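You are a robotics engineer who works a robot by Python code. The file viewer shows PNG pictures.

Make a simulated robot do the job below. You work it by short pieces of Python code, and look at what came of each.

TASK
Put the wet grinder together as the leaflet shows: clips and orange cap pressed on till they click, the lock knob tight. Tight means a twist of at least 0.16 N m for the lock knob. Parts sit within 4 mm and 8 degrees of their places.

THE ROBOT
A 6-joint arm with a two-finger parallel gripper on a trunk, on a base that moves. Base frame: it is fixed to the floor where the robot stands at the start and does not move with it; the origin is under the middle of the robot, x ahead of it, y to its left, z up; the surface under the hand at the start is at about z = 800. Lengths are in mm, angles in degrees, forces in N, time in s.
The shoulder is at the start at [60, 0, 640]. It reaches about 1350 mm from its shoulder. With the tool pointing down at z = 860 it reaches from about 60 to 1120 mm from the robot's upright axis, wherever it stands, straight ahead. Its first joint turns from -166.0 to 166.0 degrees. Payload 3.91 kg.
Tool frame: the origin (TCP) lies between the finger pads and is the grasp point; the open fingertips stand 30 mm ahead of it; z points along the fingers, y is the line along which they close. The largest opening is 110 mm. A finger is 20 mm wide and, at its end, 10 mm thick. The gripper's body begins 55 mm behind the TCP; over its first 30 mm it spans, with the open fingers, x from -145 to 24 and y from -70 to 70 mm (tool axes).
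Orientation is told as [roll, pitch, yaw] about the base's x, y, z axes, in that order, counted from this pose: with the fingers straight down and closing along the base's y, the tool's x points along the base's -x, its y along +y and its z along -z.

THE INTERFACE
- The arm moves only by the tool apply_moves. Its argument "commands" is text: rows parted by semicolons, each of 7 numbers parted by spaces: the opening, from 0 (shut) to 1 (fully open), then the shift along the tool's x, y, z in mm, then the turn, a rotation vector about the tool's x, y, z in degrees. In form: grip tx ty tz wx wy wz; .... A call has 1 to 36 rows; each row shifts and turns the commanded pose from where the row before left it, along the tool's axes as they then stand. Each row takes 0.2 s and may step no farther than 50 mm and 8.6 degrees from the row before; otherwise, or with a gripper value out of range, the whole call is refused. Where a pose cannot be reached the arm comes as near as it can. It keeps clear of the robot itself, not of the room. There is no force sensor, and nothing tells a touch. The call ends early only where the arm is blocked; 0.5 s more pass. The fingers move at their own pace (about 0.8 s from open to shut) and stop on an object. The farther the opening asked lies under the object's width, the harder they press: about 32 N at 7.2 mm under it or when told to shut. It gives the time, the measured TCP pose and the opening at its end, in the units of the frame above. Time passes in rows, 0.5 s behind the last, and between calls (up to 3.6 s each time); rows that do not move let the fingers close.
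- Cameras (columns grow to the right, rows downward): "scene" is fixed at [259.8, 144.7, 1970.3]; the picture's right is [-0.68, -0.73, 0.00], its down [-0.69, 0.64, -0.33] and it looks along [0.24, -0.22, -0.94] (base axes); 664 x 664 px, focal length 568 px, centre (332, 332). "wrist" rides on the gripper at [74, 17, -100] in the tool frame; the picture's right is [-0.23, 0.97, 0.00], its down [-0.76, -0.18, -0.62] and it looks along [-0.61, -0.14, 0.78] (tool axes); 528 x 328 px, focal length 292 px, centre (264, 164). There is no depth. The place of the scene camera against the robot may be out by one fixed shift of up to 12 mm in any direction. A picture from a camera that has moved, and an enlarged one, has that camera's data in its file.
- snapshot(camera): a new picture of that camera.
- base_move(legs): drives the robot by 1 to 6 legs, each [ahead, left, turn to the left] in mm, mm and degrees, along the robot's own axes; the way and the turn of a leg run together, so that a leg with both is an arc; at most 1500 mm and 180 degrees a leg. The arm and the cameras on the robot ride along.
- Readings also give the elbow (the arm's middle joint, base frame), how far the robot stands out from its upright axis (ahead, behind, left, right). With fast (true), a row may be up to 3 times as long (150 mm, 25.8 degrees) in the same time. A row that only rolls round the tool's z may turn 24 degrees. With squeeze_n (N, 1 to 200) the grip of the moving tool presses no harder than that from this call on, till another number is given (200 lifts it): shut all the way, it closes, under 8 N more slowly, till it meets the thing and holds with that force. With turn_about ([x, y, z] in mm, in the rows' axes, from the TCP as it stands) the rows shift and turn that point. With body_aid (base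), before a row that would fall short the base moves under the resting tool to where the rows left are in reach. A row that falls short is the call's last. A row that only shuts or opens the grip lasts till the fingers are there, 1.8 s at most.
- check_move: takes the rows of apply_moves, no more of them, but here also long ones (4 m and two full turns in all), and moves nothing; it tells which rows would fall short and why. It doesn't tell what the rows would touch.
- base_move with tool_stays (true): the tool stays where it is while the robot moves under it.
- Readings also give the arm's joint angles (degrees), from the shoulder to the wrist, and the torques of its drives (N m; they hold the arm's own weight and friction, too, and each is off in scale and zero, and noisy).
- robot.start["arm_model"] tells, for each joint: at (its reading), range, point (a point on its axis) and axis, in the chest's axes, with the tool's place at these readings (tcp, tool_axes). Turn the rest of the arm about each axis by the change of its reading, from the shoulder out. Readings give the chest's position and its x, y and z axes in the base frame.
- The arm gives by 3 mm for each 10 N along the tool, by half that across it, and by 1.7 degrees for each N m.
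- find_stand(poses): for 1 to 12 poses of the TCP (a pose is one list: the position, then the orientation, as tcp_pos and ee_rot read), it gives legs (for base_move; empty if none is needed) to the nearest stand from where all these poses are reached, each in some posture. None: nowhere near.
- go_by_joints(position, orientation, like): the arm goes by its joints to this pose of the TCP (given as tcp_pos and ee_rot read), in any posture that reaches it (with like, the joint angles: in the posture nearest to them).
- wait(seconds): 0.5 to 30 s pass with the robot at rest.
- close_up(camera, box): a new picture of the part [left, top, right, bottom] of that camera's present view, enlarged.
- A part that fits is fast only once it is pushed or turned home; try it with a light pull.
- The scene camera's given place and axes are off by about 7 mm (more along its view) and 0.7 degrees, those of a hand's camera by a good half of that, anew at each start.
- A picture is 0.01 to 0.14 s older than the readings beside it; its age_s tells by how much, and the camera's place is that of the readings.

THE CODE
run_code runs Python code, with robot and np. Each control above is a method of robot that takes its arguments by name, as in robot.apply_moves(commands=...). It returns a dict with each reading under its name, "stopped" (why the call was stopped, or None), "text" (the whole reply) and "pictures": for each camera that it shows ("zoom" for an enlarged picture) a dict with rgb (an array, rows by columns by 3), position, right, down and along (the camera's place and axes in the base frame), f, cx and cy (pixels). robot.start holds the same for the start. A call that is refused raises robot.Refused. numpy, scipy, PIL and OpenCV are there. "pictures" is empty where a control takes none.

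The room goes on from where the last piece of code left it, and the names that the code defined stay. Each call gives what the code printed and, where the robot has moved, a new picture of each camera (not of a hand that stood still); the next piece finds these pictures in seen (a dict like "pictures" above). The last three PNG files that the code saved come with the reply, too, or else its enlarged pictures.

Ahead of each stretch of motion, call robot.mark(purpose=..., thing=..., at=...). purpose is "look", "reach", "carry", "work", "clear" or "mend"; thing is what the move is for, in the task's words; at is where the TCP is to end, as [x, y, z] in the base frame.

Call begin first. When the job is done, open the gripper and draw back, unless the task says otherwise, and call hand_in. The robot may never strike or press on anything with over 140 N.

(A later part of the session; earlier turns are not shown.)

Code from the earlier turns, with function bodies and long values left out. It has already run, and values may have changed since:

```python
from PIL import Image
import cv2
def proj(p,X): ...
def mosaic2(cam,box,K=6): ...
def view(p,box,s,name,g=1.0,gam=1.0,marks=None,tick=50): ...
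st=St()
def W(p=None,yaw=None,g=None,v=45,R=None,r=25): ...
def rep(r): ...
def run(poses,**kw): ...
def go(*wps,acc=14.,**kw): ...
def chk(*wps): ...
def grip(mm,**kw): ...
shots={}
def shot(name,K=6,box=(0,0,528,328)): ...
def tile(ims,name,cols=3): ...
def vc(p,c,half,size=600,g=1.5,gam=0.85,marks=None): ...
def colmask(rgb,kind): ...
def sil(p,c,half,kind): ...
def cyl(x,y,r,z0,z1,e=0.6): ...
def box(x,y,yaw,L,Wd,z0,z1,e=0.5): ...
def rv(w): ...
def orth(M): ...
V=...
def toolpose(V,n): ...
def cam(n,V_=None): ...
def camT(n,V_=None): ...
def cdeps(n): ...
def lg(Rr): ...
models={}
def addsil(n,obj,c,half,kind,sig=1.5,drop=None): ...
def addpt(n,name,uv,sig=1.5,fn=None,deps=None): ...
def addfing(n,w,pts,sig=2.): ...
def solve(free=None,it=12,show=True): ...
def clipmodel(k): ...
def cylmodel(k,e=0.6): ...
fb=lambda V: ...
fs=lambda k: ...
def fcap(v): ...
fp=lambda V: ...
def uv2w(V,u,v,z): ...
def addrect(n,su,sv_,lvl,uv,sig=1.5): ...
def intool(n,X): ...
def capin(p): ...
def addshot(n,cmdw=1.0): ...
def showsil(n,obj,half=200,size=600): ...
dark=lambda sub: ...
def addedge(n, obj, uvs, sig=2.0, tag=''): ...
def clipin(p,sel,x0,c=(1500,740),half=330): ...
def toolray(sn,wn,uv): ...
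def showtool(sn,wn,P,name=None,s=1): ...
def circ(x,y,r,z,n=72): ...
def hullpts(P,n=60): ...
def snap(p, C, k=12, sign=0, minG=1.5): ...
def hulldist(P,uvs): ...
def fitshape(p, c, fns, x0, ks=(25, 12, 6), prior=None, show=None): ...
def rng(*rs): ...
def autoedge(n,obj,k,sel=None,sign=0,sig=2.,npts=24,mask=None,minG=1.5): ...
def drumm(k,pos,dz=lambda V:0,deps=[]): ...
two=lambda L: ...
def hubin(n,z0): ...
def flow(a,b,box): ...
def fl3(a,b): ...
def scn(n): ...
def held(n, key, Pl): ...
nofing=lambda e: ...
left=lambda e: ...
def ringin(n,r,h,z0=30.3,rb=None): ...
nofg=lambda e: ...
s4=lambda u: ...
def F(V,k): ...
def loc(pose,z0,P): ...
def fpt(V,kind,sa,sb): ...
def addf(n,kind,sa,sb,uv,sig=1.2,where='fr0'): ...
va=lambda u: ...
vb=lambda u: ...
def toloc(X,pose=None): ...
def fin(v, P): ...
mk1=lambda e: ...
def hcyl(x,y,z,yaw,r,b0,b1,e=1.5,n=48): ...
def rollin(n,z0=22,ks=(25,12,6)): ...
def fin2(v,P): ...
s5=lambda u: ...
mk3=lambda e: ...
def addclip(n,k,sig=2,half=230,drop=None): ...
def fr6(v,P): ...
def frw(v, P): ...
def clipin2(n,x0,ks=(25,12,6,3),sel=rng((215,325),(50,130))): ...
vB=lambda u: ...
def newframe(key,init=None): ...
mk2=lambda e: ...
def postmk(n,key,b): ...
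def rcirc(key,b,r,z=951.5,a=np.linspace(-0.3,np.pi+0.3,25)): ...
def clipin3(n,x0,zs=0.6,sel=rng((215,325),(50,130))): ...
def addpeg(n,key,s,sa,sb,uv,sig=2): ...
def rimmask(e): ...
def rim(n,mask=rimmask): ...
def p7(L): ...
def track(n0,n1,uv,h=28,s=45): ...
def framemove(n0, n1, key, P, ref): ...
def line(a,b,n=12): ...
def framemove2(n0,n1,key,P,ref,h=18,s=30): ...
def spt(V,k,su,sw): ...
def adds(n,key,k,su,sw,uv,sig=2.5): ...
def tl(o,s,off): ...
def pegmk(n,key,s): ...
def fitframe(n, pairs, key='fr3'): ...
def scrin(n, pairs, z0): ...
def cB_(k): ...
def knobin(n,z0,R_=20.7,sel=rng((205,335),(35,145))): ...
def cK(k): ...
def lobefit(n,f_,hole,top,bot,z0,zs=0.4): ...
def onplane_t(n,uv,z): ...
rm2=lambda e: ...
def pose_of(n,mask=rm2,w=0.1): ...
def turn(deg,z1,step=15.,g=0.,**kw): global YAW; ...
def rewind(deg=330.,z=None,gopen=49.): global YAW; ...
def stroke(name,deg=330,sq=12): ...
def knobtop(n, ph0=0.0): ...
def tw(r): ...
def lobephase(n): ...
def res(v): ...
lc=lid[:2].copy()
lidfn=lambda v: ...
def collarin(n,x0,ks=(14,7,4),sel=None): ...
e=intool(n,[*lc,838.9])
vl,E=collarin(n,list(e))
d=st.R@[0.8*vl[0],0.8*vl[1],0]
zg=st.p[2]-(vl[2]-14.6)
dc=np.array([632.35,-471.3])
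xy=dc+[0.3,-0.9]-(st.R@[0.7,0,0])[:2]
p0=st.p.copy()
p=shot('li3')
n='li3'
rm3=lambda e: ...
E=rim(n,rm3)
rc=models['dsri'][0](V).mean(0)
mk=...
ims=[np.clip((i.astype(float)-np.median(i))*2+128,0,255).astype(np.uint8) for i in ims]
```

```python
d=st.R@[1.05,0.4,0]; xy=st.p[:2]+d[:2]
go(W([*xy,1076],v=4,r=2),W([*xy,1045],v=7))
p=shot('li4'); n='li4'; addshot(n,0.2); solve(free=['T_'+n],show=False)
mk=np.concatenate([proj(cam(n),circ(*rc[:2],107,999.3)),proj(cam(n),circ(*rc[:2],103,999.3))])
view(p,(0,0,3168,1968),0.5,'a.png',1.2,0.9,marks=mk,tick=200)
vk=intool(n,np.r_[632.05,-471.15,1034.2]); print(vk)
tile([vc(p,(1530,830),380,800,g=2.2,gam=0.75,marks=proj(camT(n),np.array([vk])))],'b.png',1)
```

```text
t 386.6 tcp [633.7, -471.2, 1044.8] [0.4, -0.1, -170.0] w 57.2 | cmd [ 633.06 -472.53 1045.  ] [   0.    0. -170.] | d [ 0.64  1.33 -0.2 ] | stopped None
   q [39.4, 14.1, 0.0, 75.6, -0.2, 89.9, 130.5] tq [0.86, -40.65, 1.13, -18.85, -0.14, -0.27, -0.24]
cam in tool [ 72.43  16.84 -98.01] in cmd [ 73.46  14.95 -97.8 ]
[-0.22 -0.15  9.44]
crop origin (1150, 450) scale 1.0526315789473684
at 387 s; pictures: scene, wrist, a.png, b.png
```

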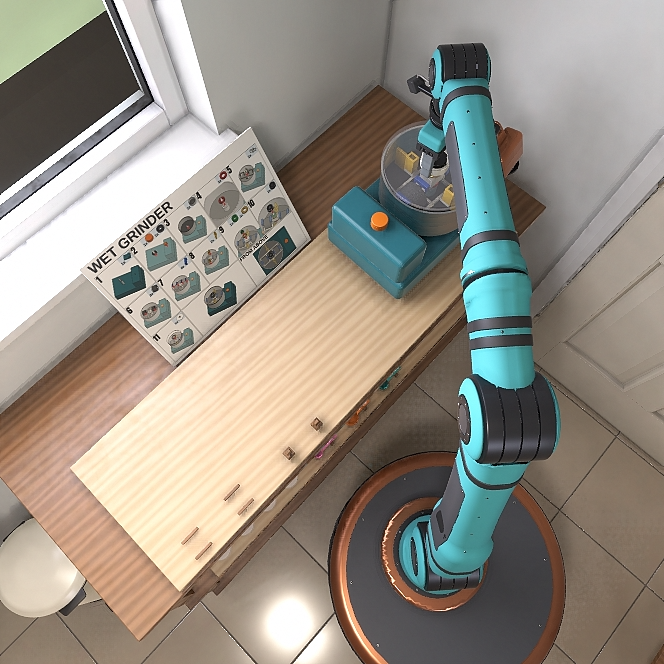

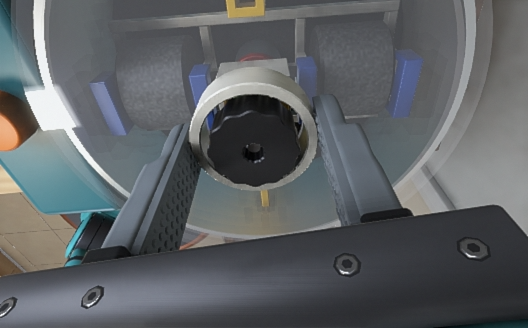

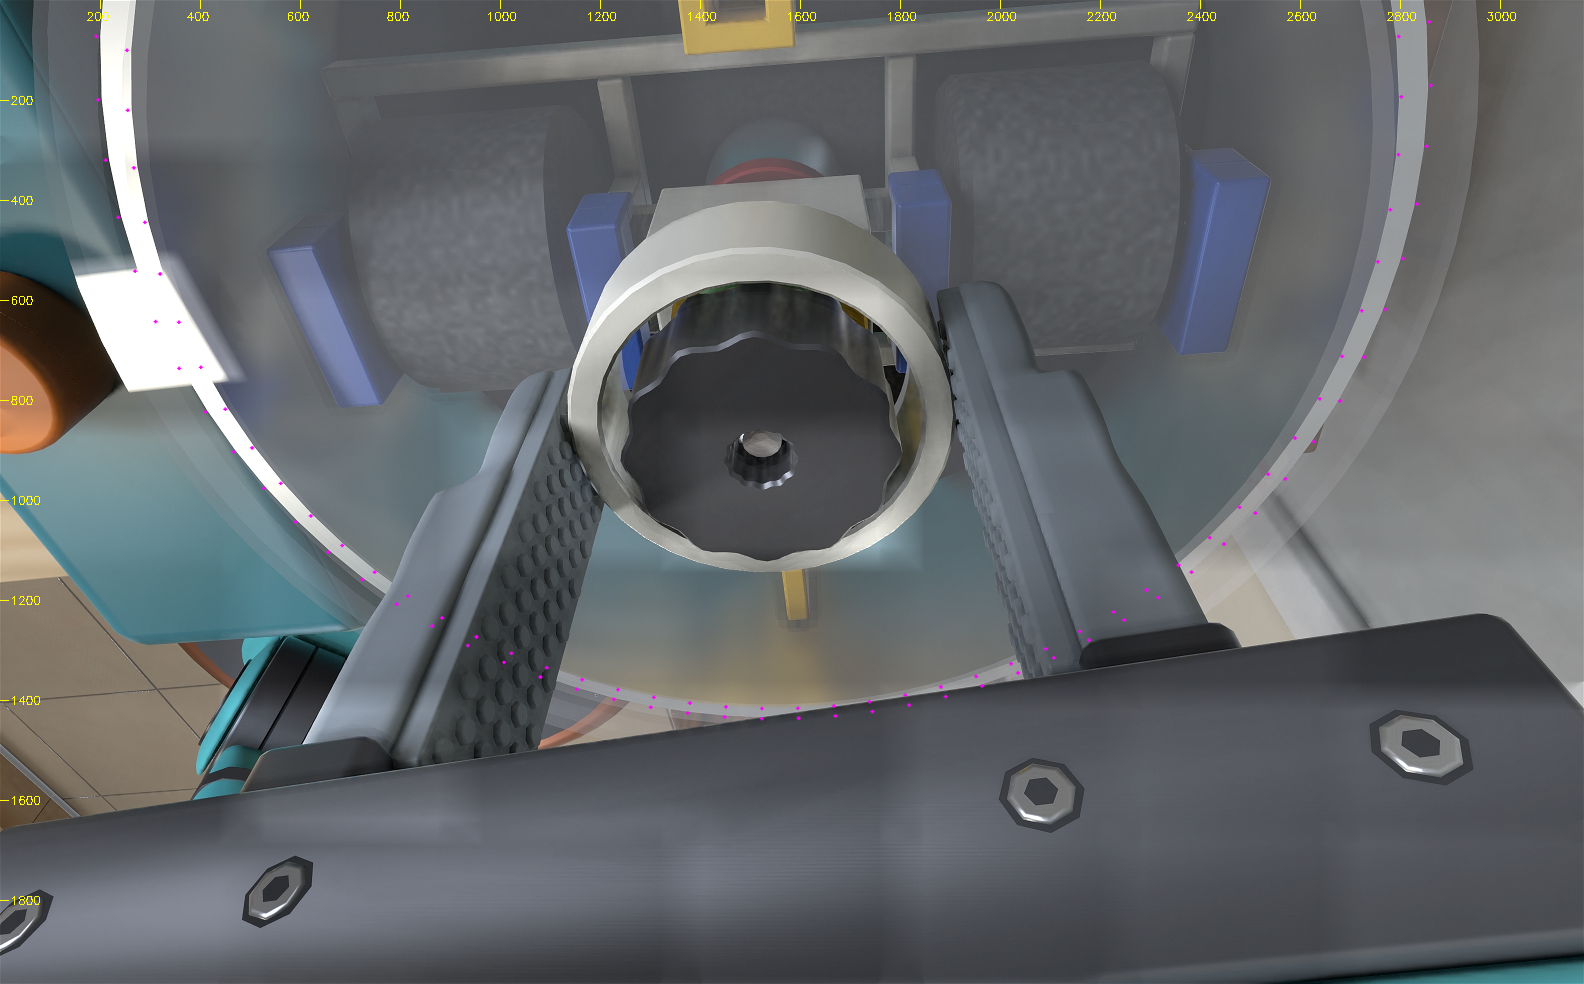

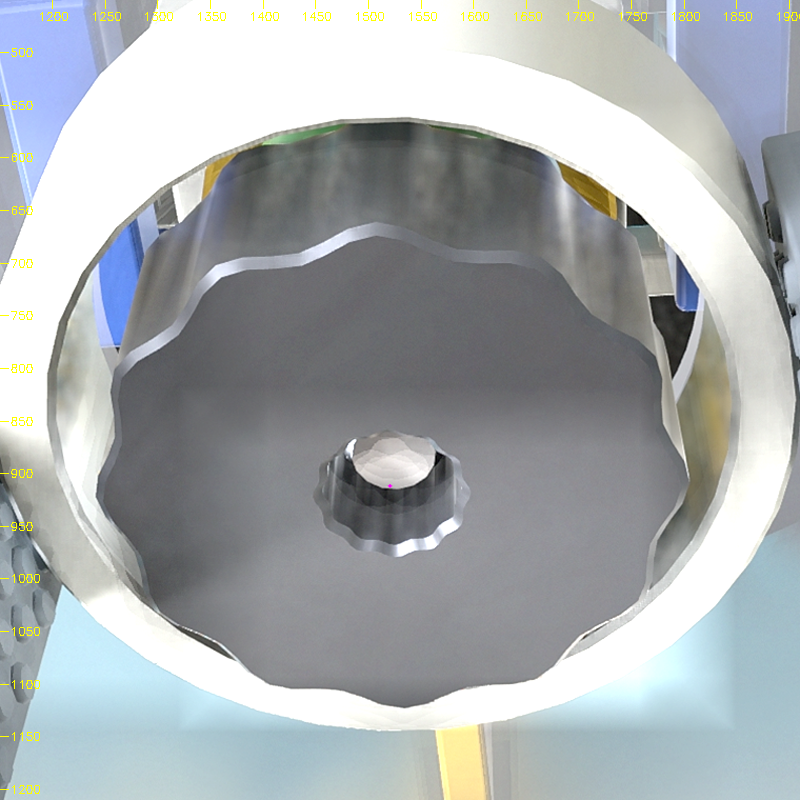

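```python
rm4=lambda e:((e[:,1]<1120)&((e[:,0]<800)|(e[:,0]>2380))&~((e[:,0]<500)&(e[:,1]>500)&(e[:,1]<800)))
for k in(12,5):
    E=np.concatenate([autoedge(n,'dsro',k,None,0,2.,mask=rm4,minG=4),autoedge(n,'dsri',k,None,0,2.,mask=rm4,minG=4)]); solve(free=['T_'+n],show=False)
e=intool(n,rc); print(e,toolpose(V,n)[0],len(E))
ex=e[:2]-[0.7,-0.2]; assert np.abs(ex).max()<2
d=st.R@[0.6*ex[0],0.6*ex[1],0]; xy=st.p[:2]+d[:2]; zl=st.p[2]-(e[2]-0.4-35.7)-1.8; print(zl)
go(W([*xy,1042],v=2.5,r=1),W([*xy,zl],v=2.5))
p=shot('li5'); n='li5'; addshot(n,0.1); solve(free=['T_'+n],show=False)
view(p,(0,0,3168,1968),0.5,'a.png',1.2,0.9,tick=200)
```

```text
[-0.41  0.5  45.04] [ 632.63 -471.13 1044.32] 47
1034.2574268014607
t 387.8 tcp [631.0, -473.0, 1034.4] [0.4, -0.1, -170.0] w 57.2 | cmd [ 632.48 -473.06 1034.26] [   0.    0. -170.] | d [-1.48  0.06  0.14] | stopped None
   q [39.6, 14.0, 0.0, 76.8, -0.3, 88.9, 130.3] tq [1.37, -37.39, 1.3, -17.16, -0.06, -0.16, -0.31]
cam in tool [  72.69   16.49 -100.01] in cmd [  71.42   15.48 -100.14]
at 388 s; pictures: scene, wrist, a.png
```

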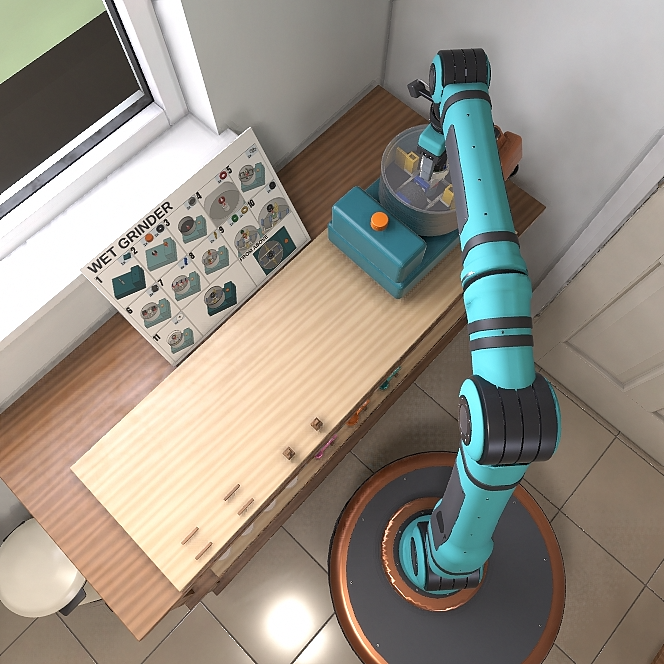

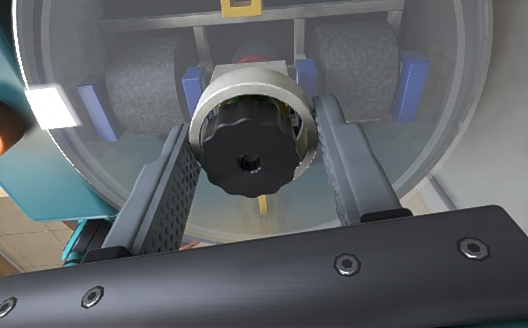

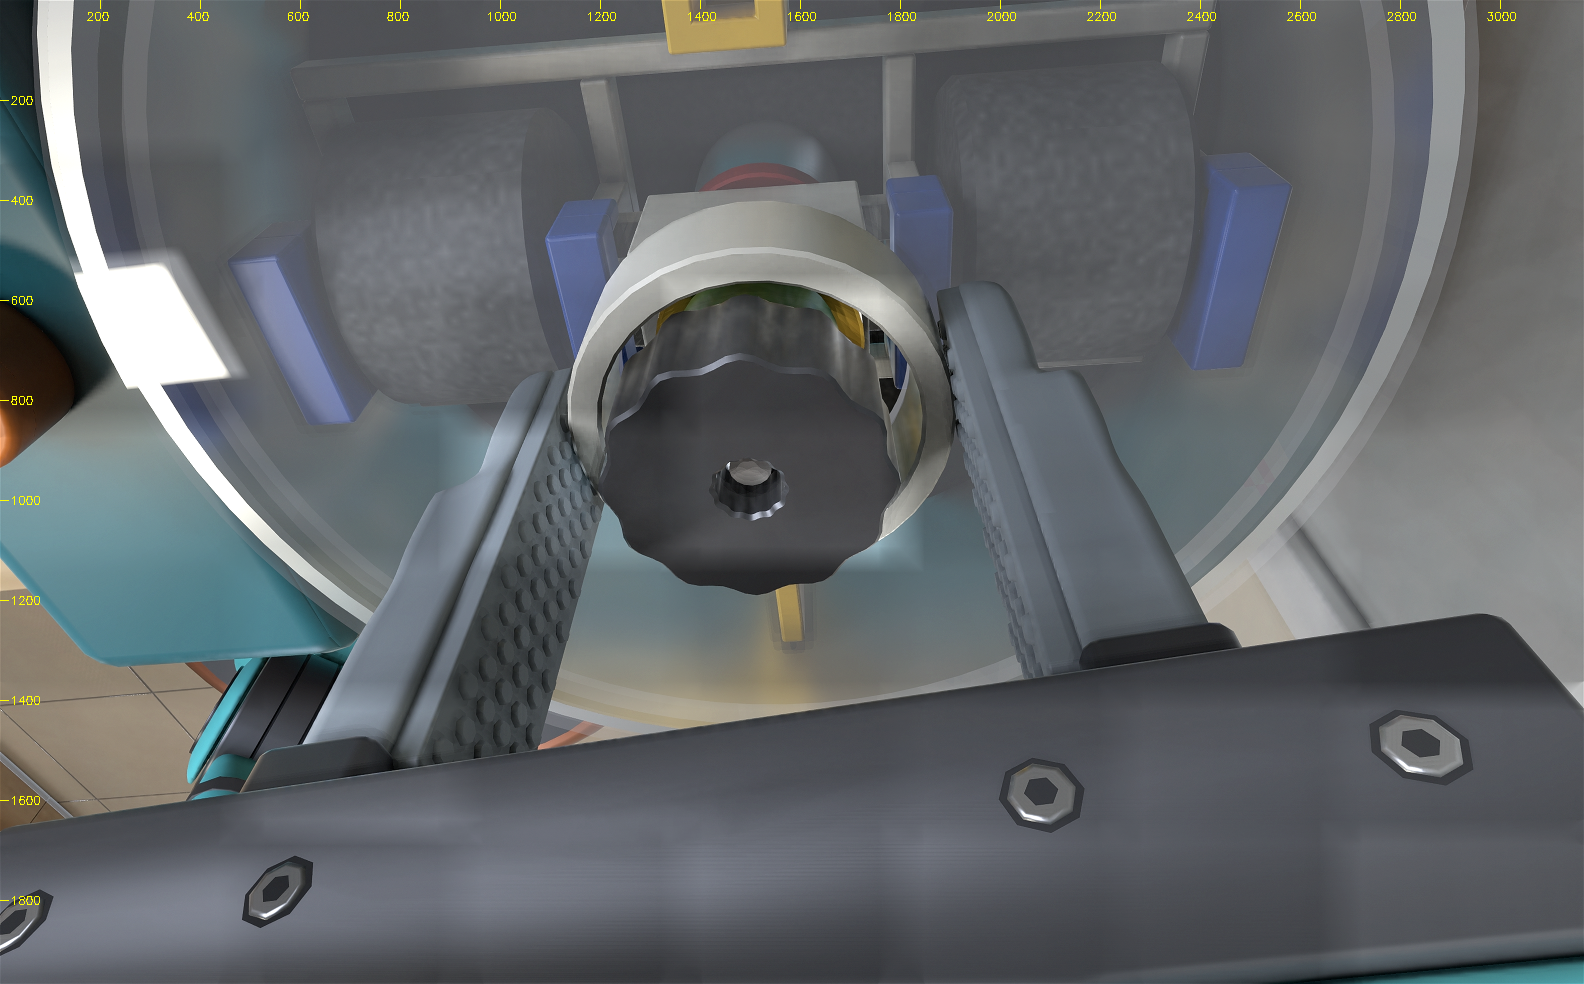

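```python
robot.mark(purpose='work',thing='lid',at=[float(xy[0]),float(xy[1]),1034.])
d=st.R@[0.2,-0.5,0]; xy=st.p[:2]+d[:2]
go(W([*xy,zl-5.5],v=2.2))
p=shot('li6')
for uv in((1500,975),(1850,360),(530,520),(2560,370)): print(uv,(track('li5','li6',np.array(uv,float),26,25)[0]-uv).round(1))
tile([view(shots[k],bx,1.0,None,1.1,0.9,tick=100) for k in('li5','li6') for bx in((0,0,520,420),(2600,0,3120,420))],'a.png',2)
```

```text
t 388.6 tcp [631.2, -472.7, 1034.4] [0.4, -0.2, -169.9] w 57.2 | cmd [ 632.59 -472.53 1028.76] [   0.    0. -170.] | d [-1.39 -0.17  5.64] | stopped None
   q [39.5, 14.1, 0.0, 76.7, -0.4, 88.8, 130.4] tq [-1.55, -29.58, 1.79, -10.57, 0.44, -0.03, -0.41]
cam in tool [  72.6    16.54 -100.14] in cmd [  71.58   15.63 -105.64]
(1500, 975) [3.9 2.4]
(1850, 360) [1.5 1.9]
(530, 520) [2.4 2.9]
(2560, 370) [1.2 1.5]
at 389 s; pictures: scene, wrist, a.png
```

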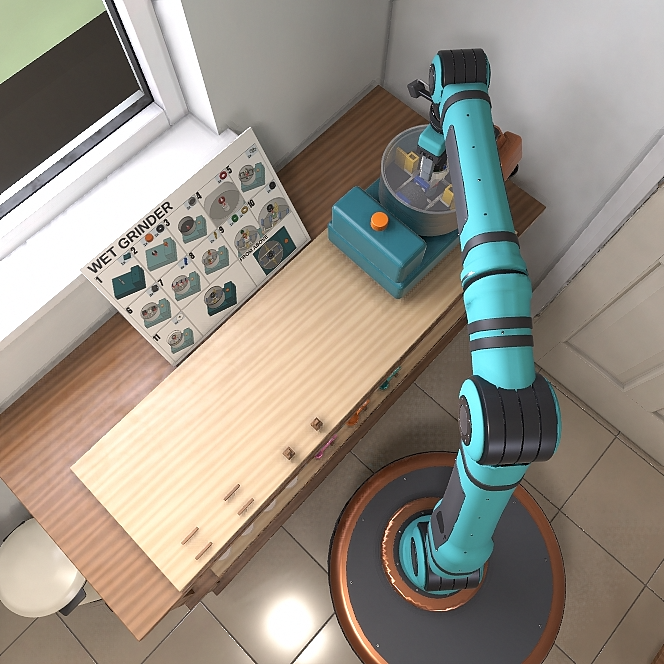

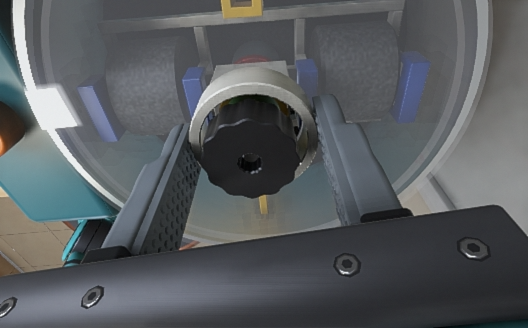

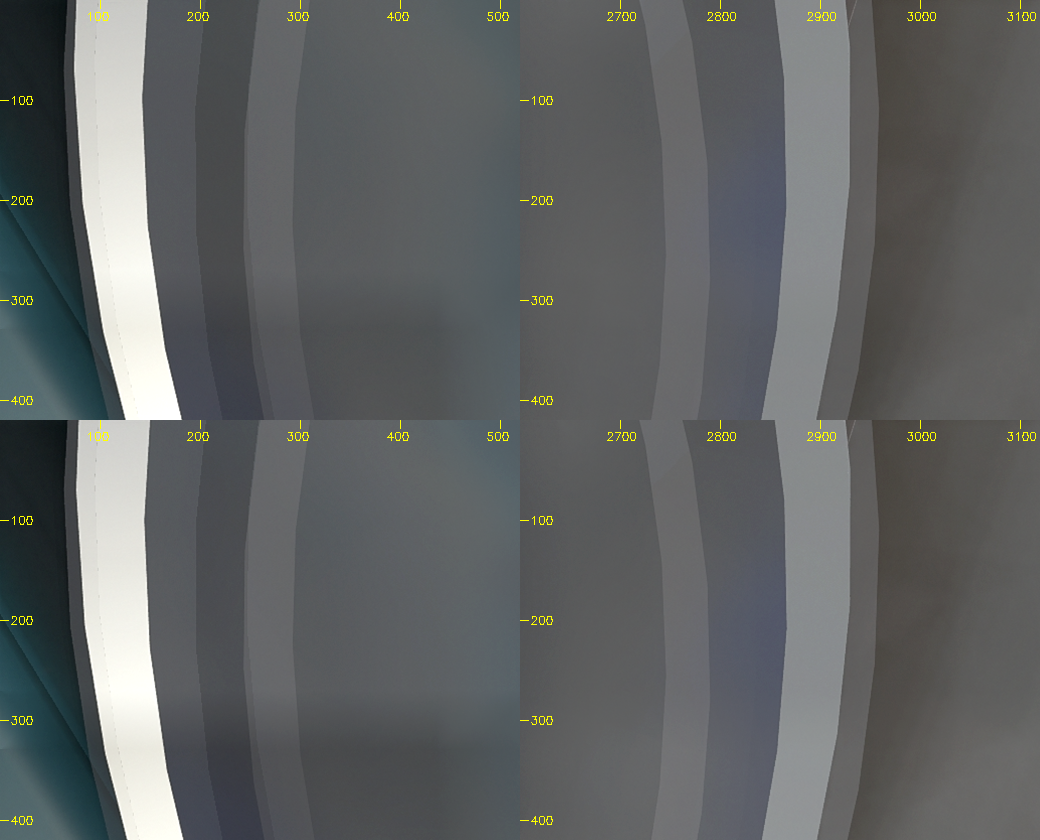

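```python
robot.mark(purpose='clear',thing='lid',at=[520.,-450.,1150.])
go(W([*xy,zl-0.2],v=3.5))
grip(72)
go(W([*xy,1060],v=14,r=4),W([*xy,1125],g=85,r=40),W([520,-450,1150],g=110))
shots['S18']=mosaic2('scene',[315,105,510,305],6)
view(shots['S18'],(0,0,1170,1200),1.0,'a.png',1.15,0.95,tick=100)
shots['S19']=mosaic2('scene',[60,60,560,620],3)
q=shots['S19']; Image.fromarray(q['rgb']).resize((1000,1120),Image.LANCZOS).save('b.png')
```

```text
t 389.4 tcp [631.8, -471.5, 1034.9] [0.1, -0.1, -169.9] w 57.2 | cmd [ 632.59 -472.53 1034.06] [   0.    0. -170.] | d [-0.79  1.03  0.84] | stopped None
   q [39.5, 14.0, 0.0, 76.7, -0.2, 88.9, 130.4] tq [1.29, -36.99, 1.0, -16.73, -0.2, -0.43, -0.43]
t 390.2 tcp [630.5, -471.2, 1032.4] [0.1, -0.2, -169.9] w 72.2 | cmd [ 632.59 -472.53 1034.06] [   0.    0. -170.] | d [-2.09  1.33 -1.66] | stopped None
   q [39.5, 14.0, 0.0, 77.0, -0.2, 88.8, 130.4] tq [0.87, -38.96, 0.81, -17.9, -0.13, 0.03, -0.35]
t 392.8 tcp [519.2, -449.4, 1149.1] [0.0, -0.1, -169.9] w 107.7 | cmd [ 520. -450. 1150.] [   0.    0. -170.] | d [-0.8  0.6 -0.9] | stopped None
   q [44.4, 5.7, 0.0, 75.3, -0.1, 98.8, 125.5] tq [0.92, -29.92, 1.56, -17.71, -0.18, -0.08, -0.27]
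at 393 s; pictures: scene, wrist, a.png, b.png
```

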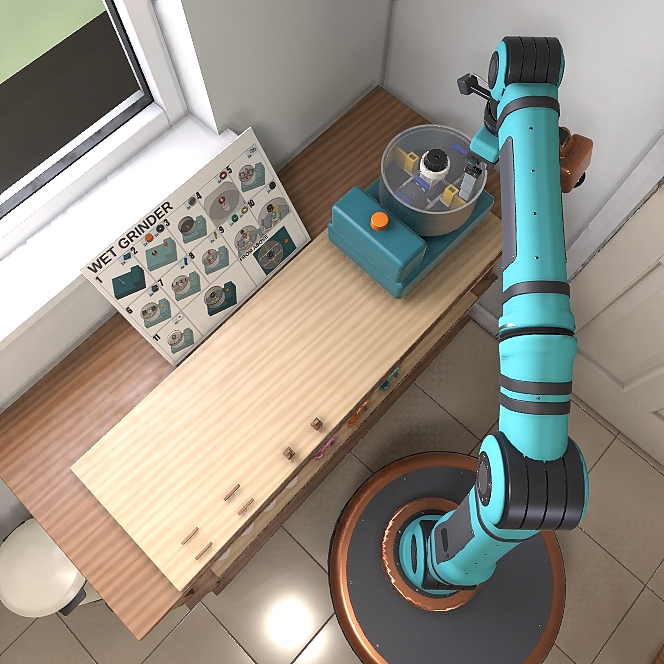

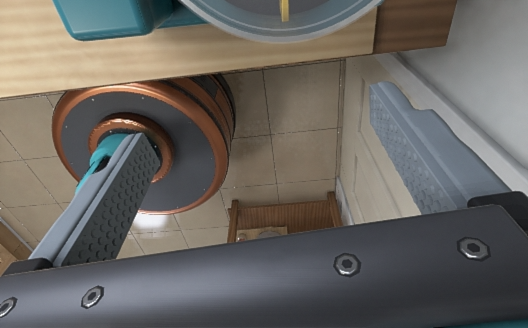

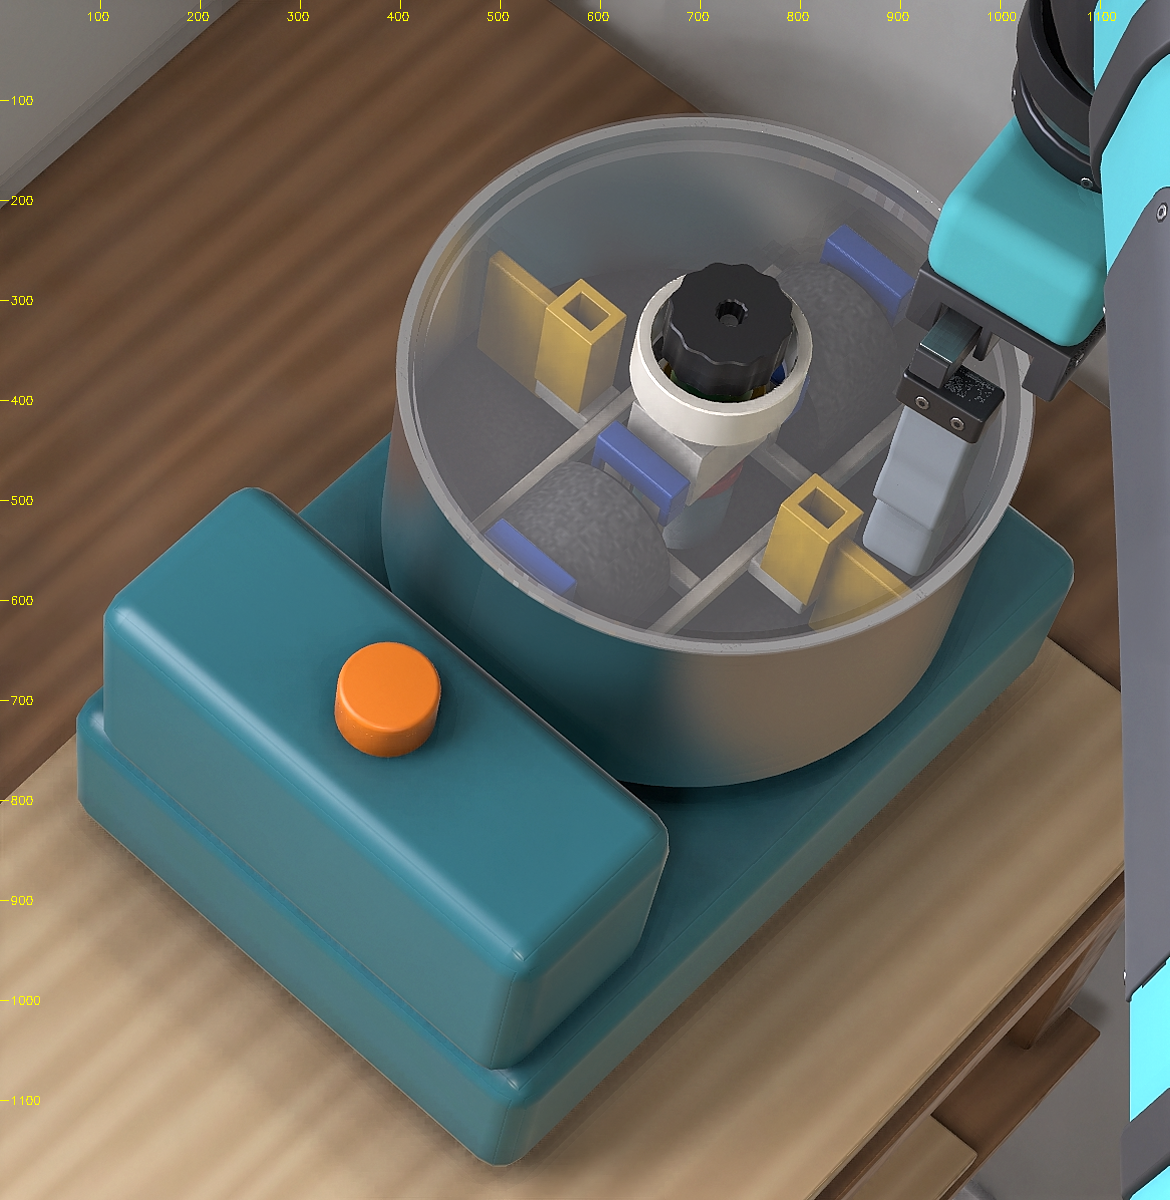

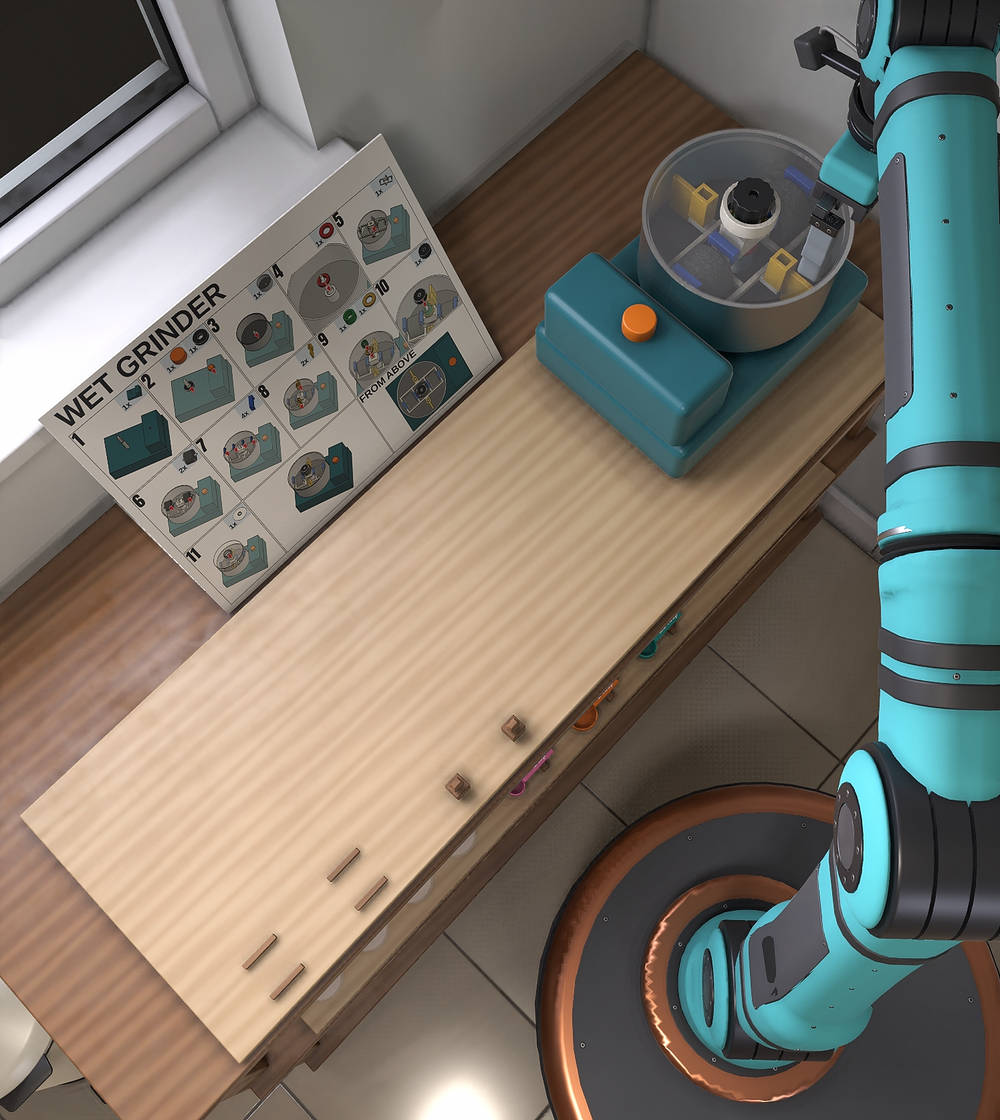

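```python
c=cam('S18')
fns=[(lambda v:cyl(v[0],v[1],28.75,v[2]-17.5,v[2],0.4),rng((130,230),(20,130),(310,359)),0)]
v,E=fitshape(shots['S18'],c,fns,[632.2,-471.5,1020.],ks=(8,4),prior=lambda v:np.r_[(v[2]-1020)/0.5])
print('collar',v,'shaft',V['shaft'][:2])
ims=[vc(shots['S18'],(720,360),130,600,g=1.1,gam=1,marks=proj(c,np.concatenate([circ(632.1,-471.4,28.75,1020,36),circ(632.1,-471.4,28.75,1002.6,36)])))]
mk=np.concatenate([proj(cam('S17'),rcirc('fr3',b,r)) for b,r in((-58+21,25),(-58+19,29),(-58-19,29),(58+19,29),(58-19,29))])
ims.append(view(shots['S17'],(100,130,600,560),1.5,None,1.7,0.8,marks=mk,tick=50))
tile(ims,'a.png',2)
S0_=shots['S0']
for X in((515,-272,890),(737,-268,890),(525,-279,970)):
    u0=proj(cam('S0'),np.array(X,float)); u1=proj(c,np.array(X,float))
    a=cv2.cvtColor(S0_['rgb'],cv2.COLOR_RGB2GRAY); b=cv2.cvtColor(shots['S18']['rgb'],cv2.COLOR_RGB2GRAY); h=45
    T=a[int(u0[1])-h:int(u0[1])+h,int(u0[0])-h:int(u0[0])+h]; I=b[int(u1[1])-h-15:int(u1[1])+h+15,int(u1[0])-h-15:int(u1[0])+h+15]
    m=cv2.matchTemplate(I,T,cv2.TM_CCOEFF_NORMED); print('base corner shift px',np.array(cv2.minMaxLoc(m)[3])-15,round(float(m.max()),2))
```

```text
fit [ 631.28 -471.58 1020.33] med res 0.51 n 42
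collar [ 631.28 -471.58 1020.33] shaft [ 631.84 -471.61]
crop origin (590, 230) scale 2.3076923076923075
base corner shift px [0 0] 0.98
base corner shift px [0 0] 0.98
base corner shift px [0 0] 1.0
at 393 s; pictures: a.png
```

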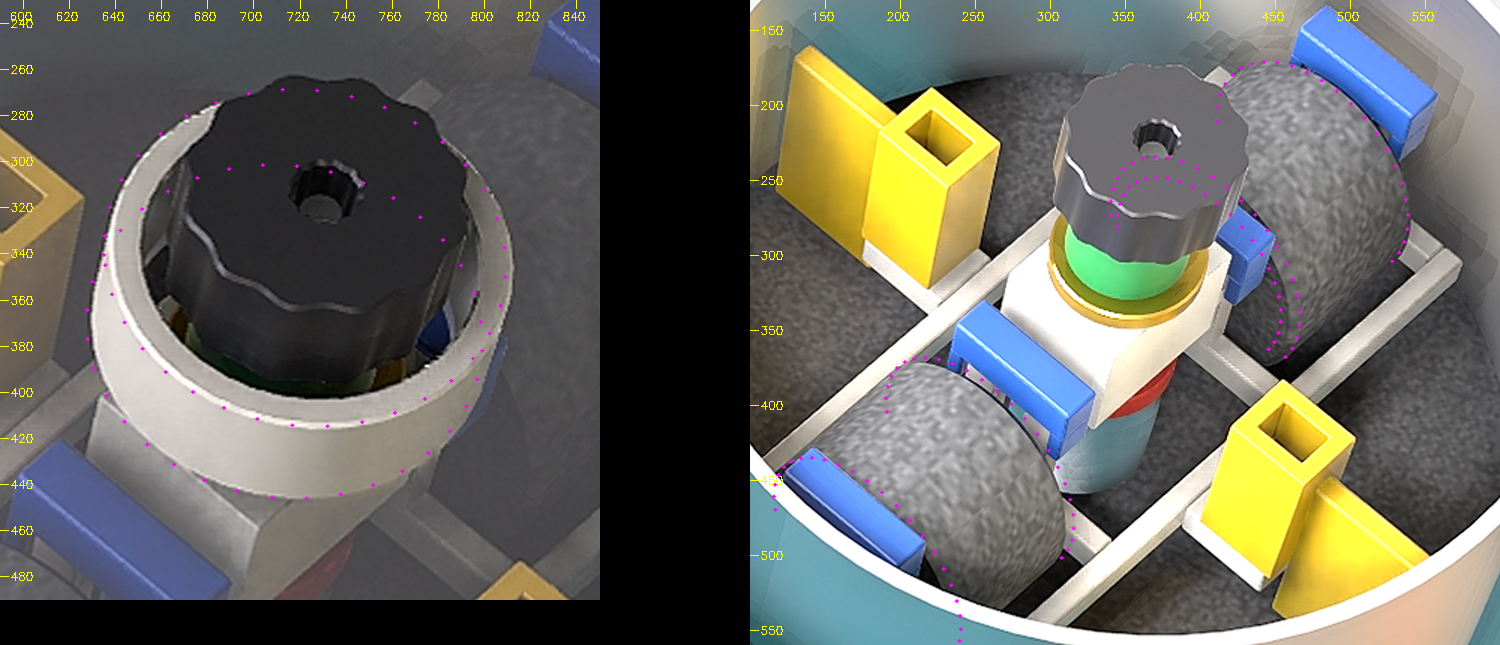

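Request:
hand_in()

```text
Handed in.
```

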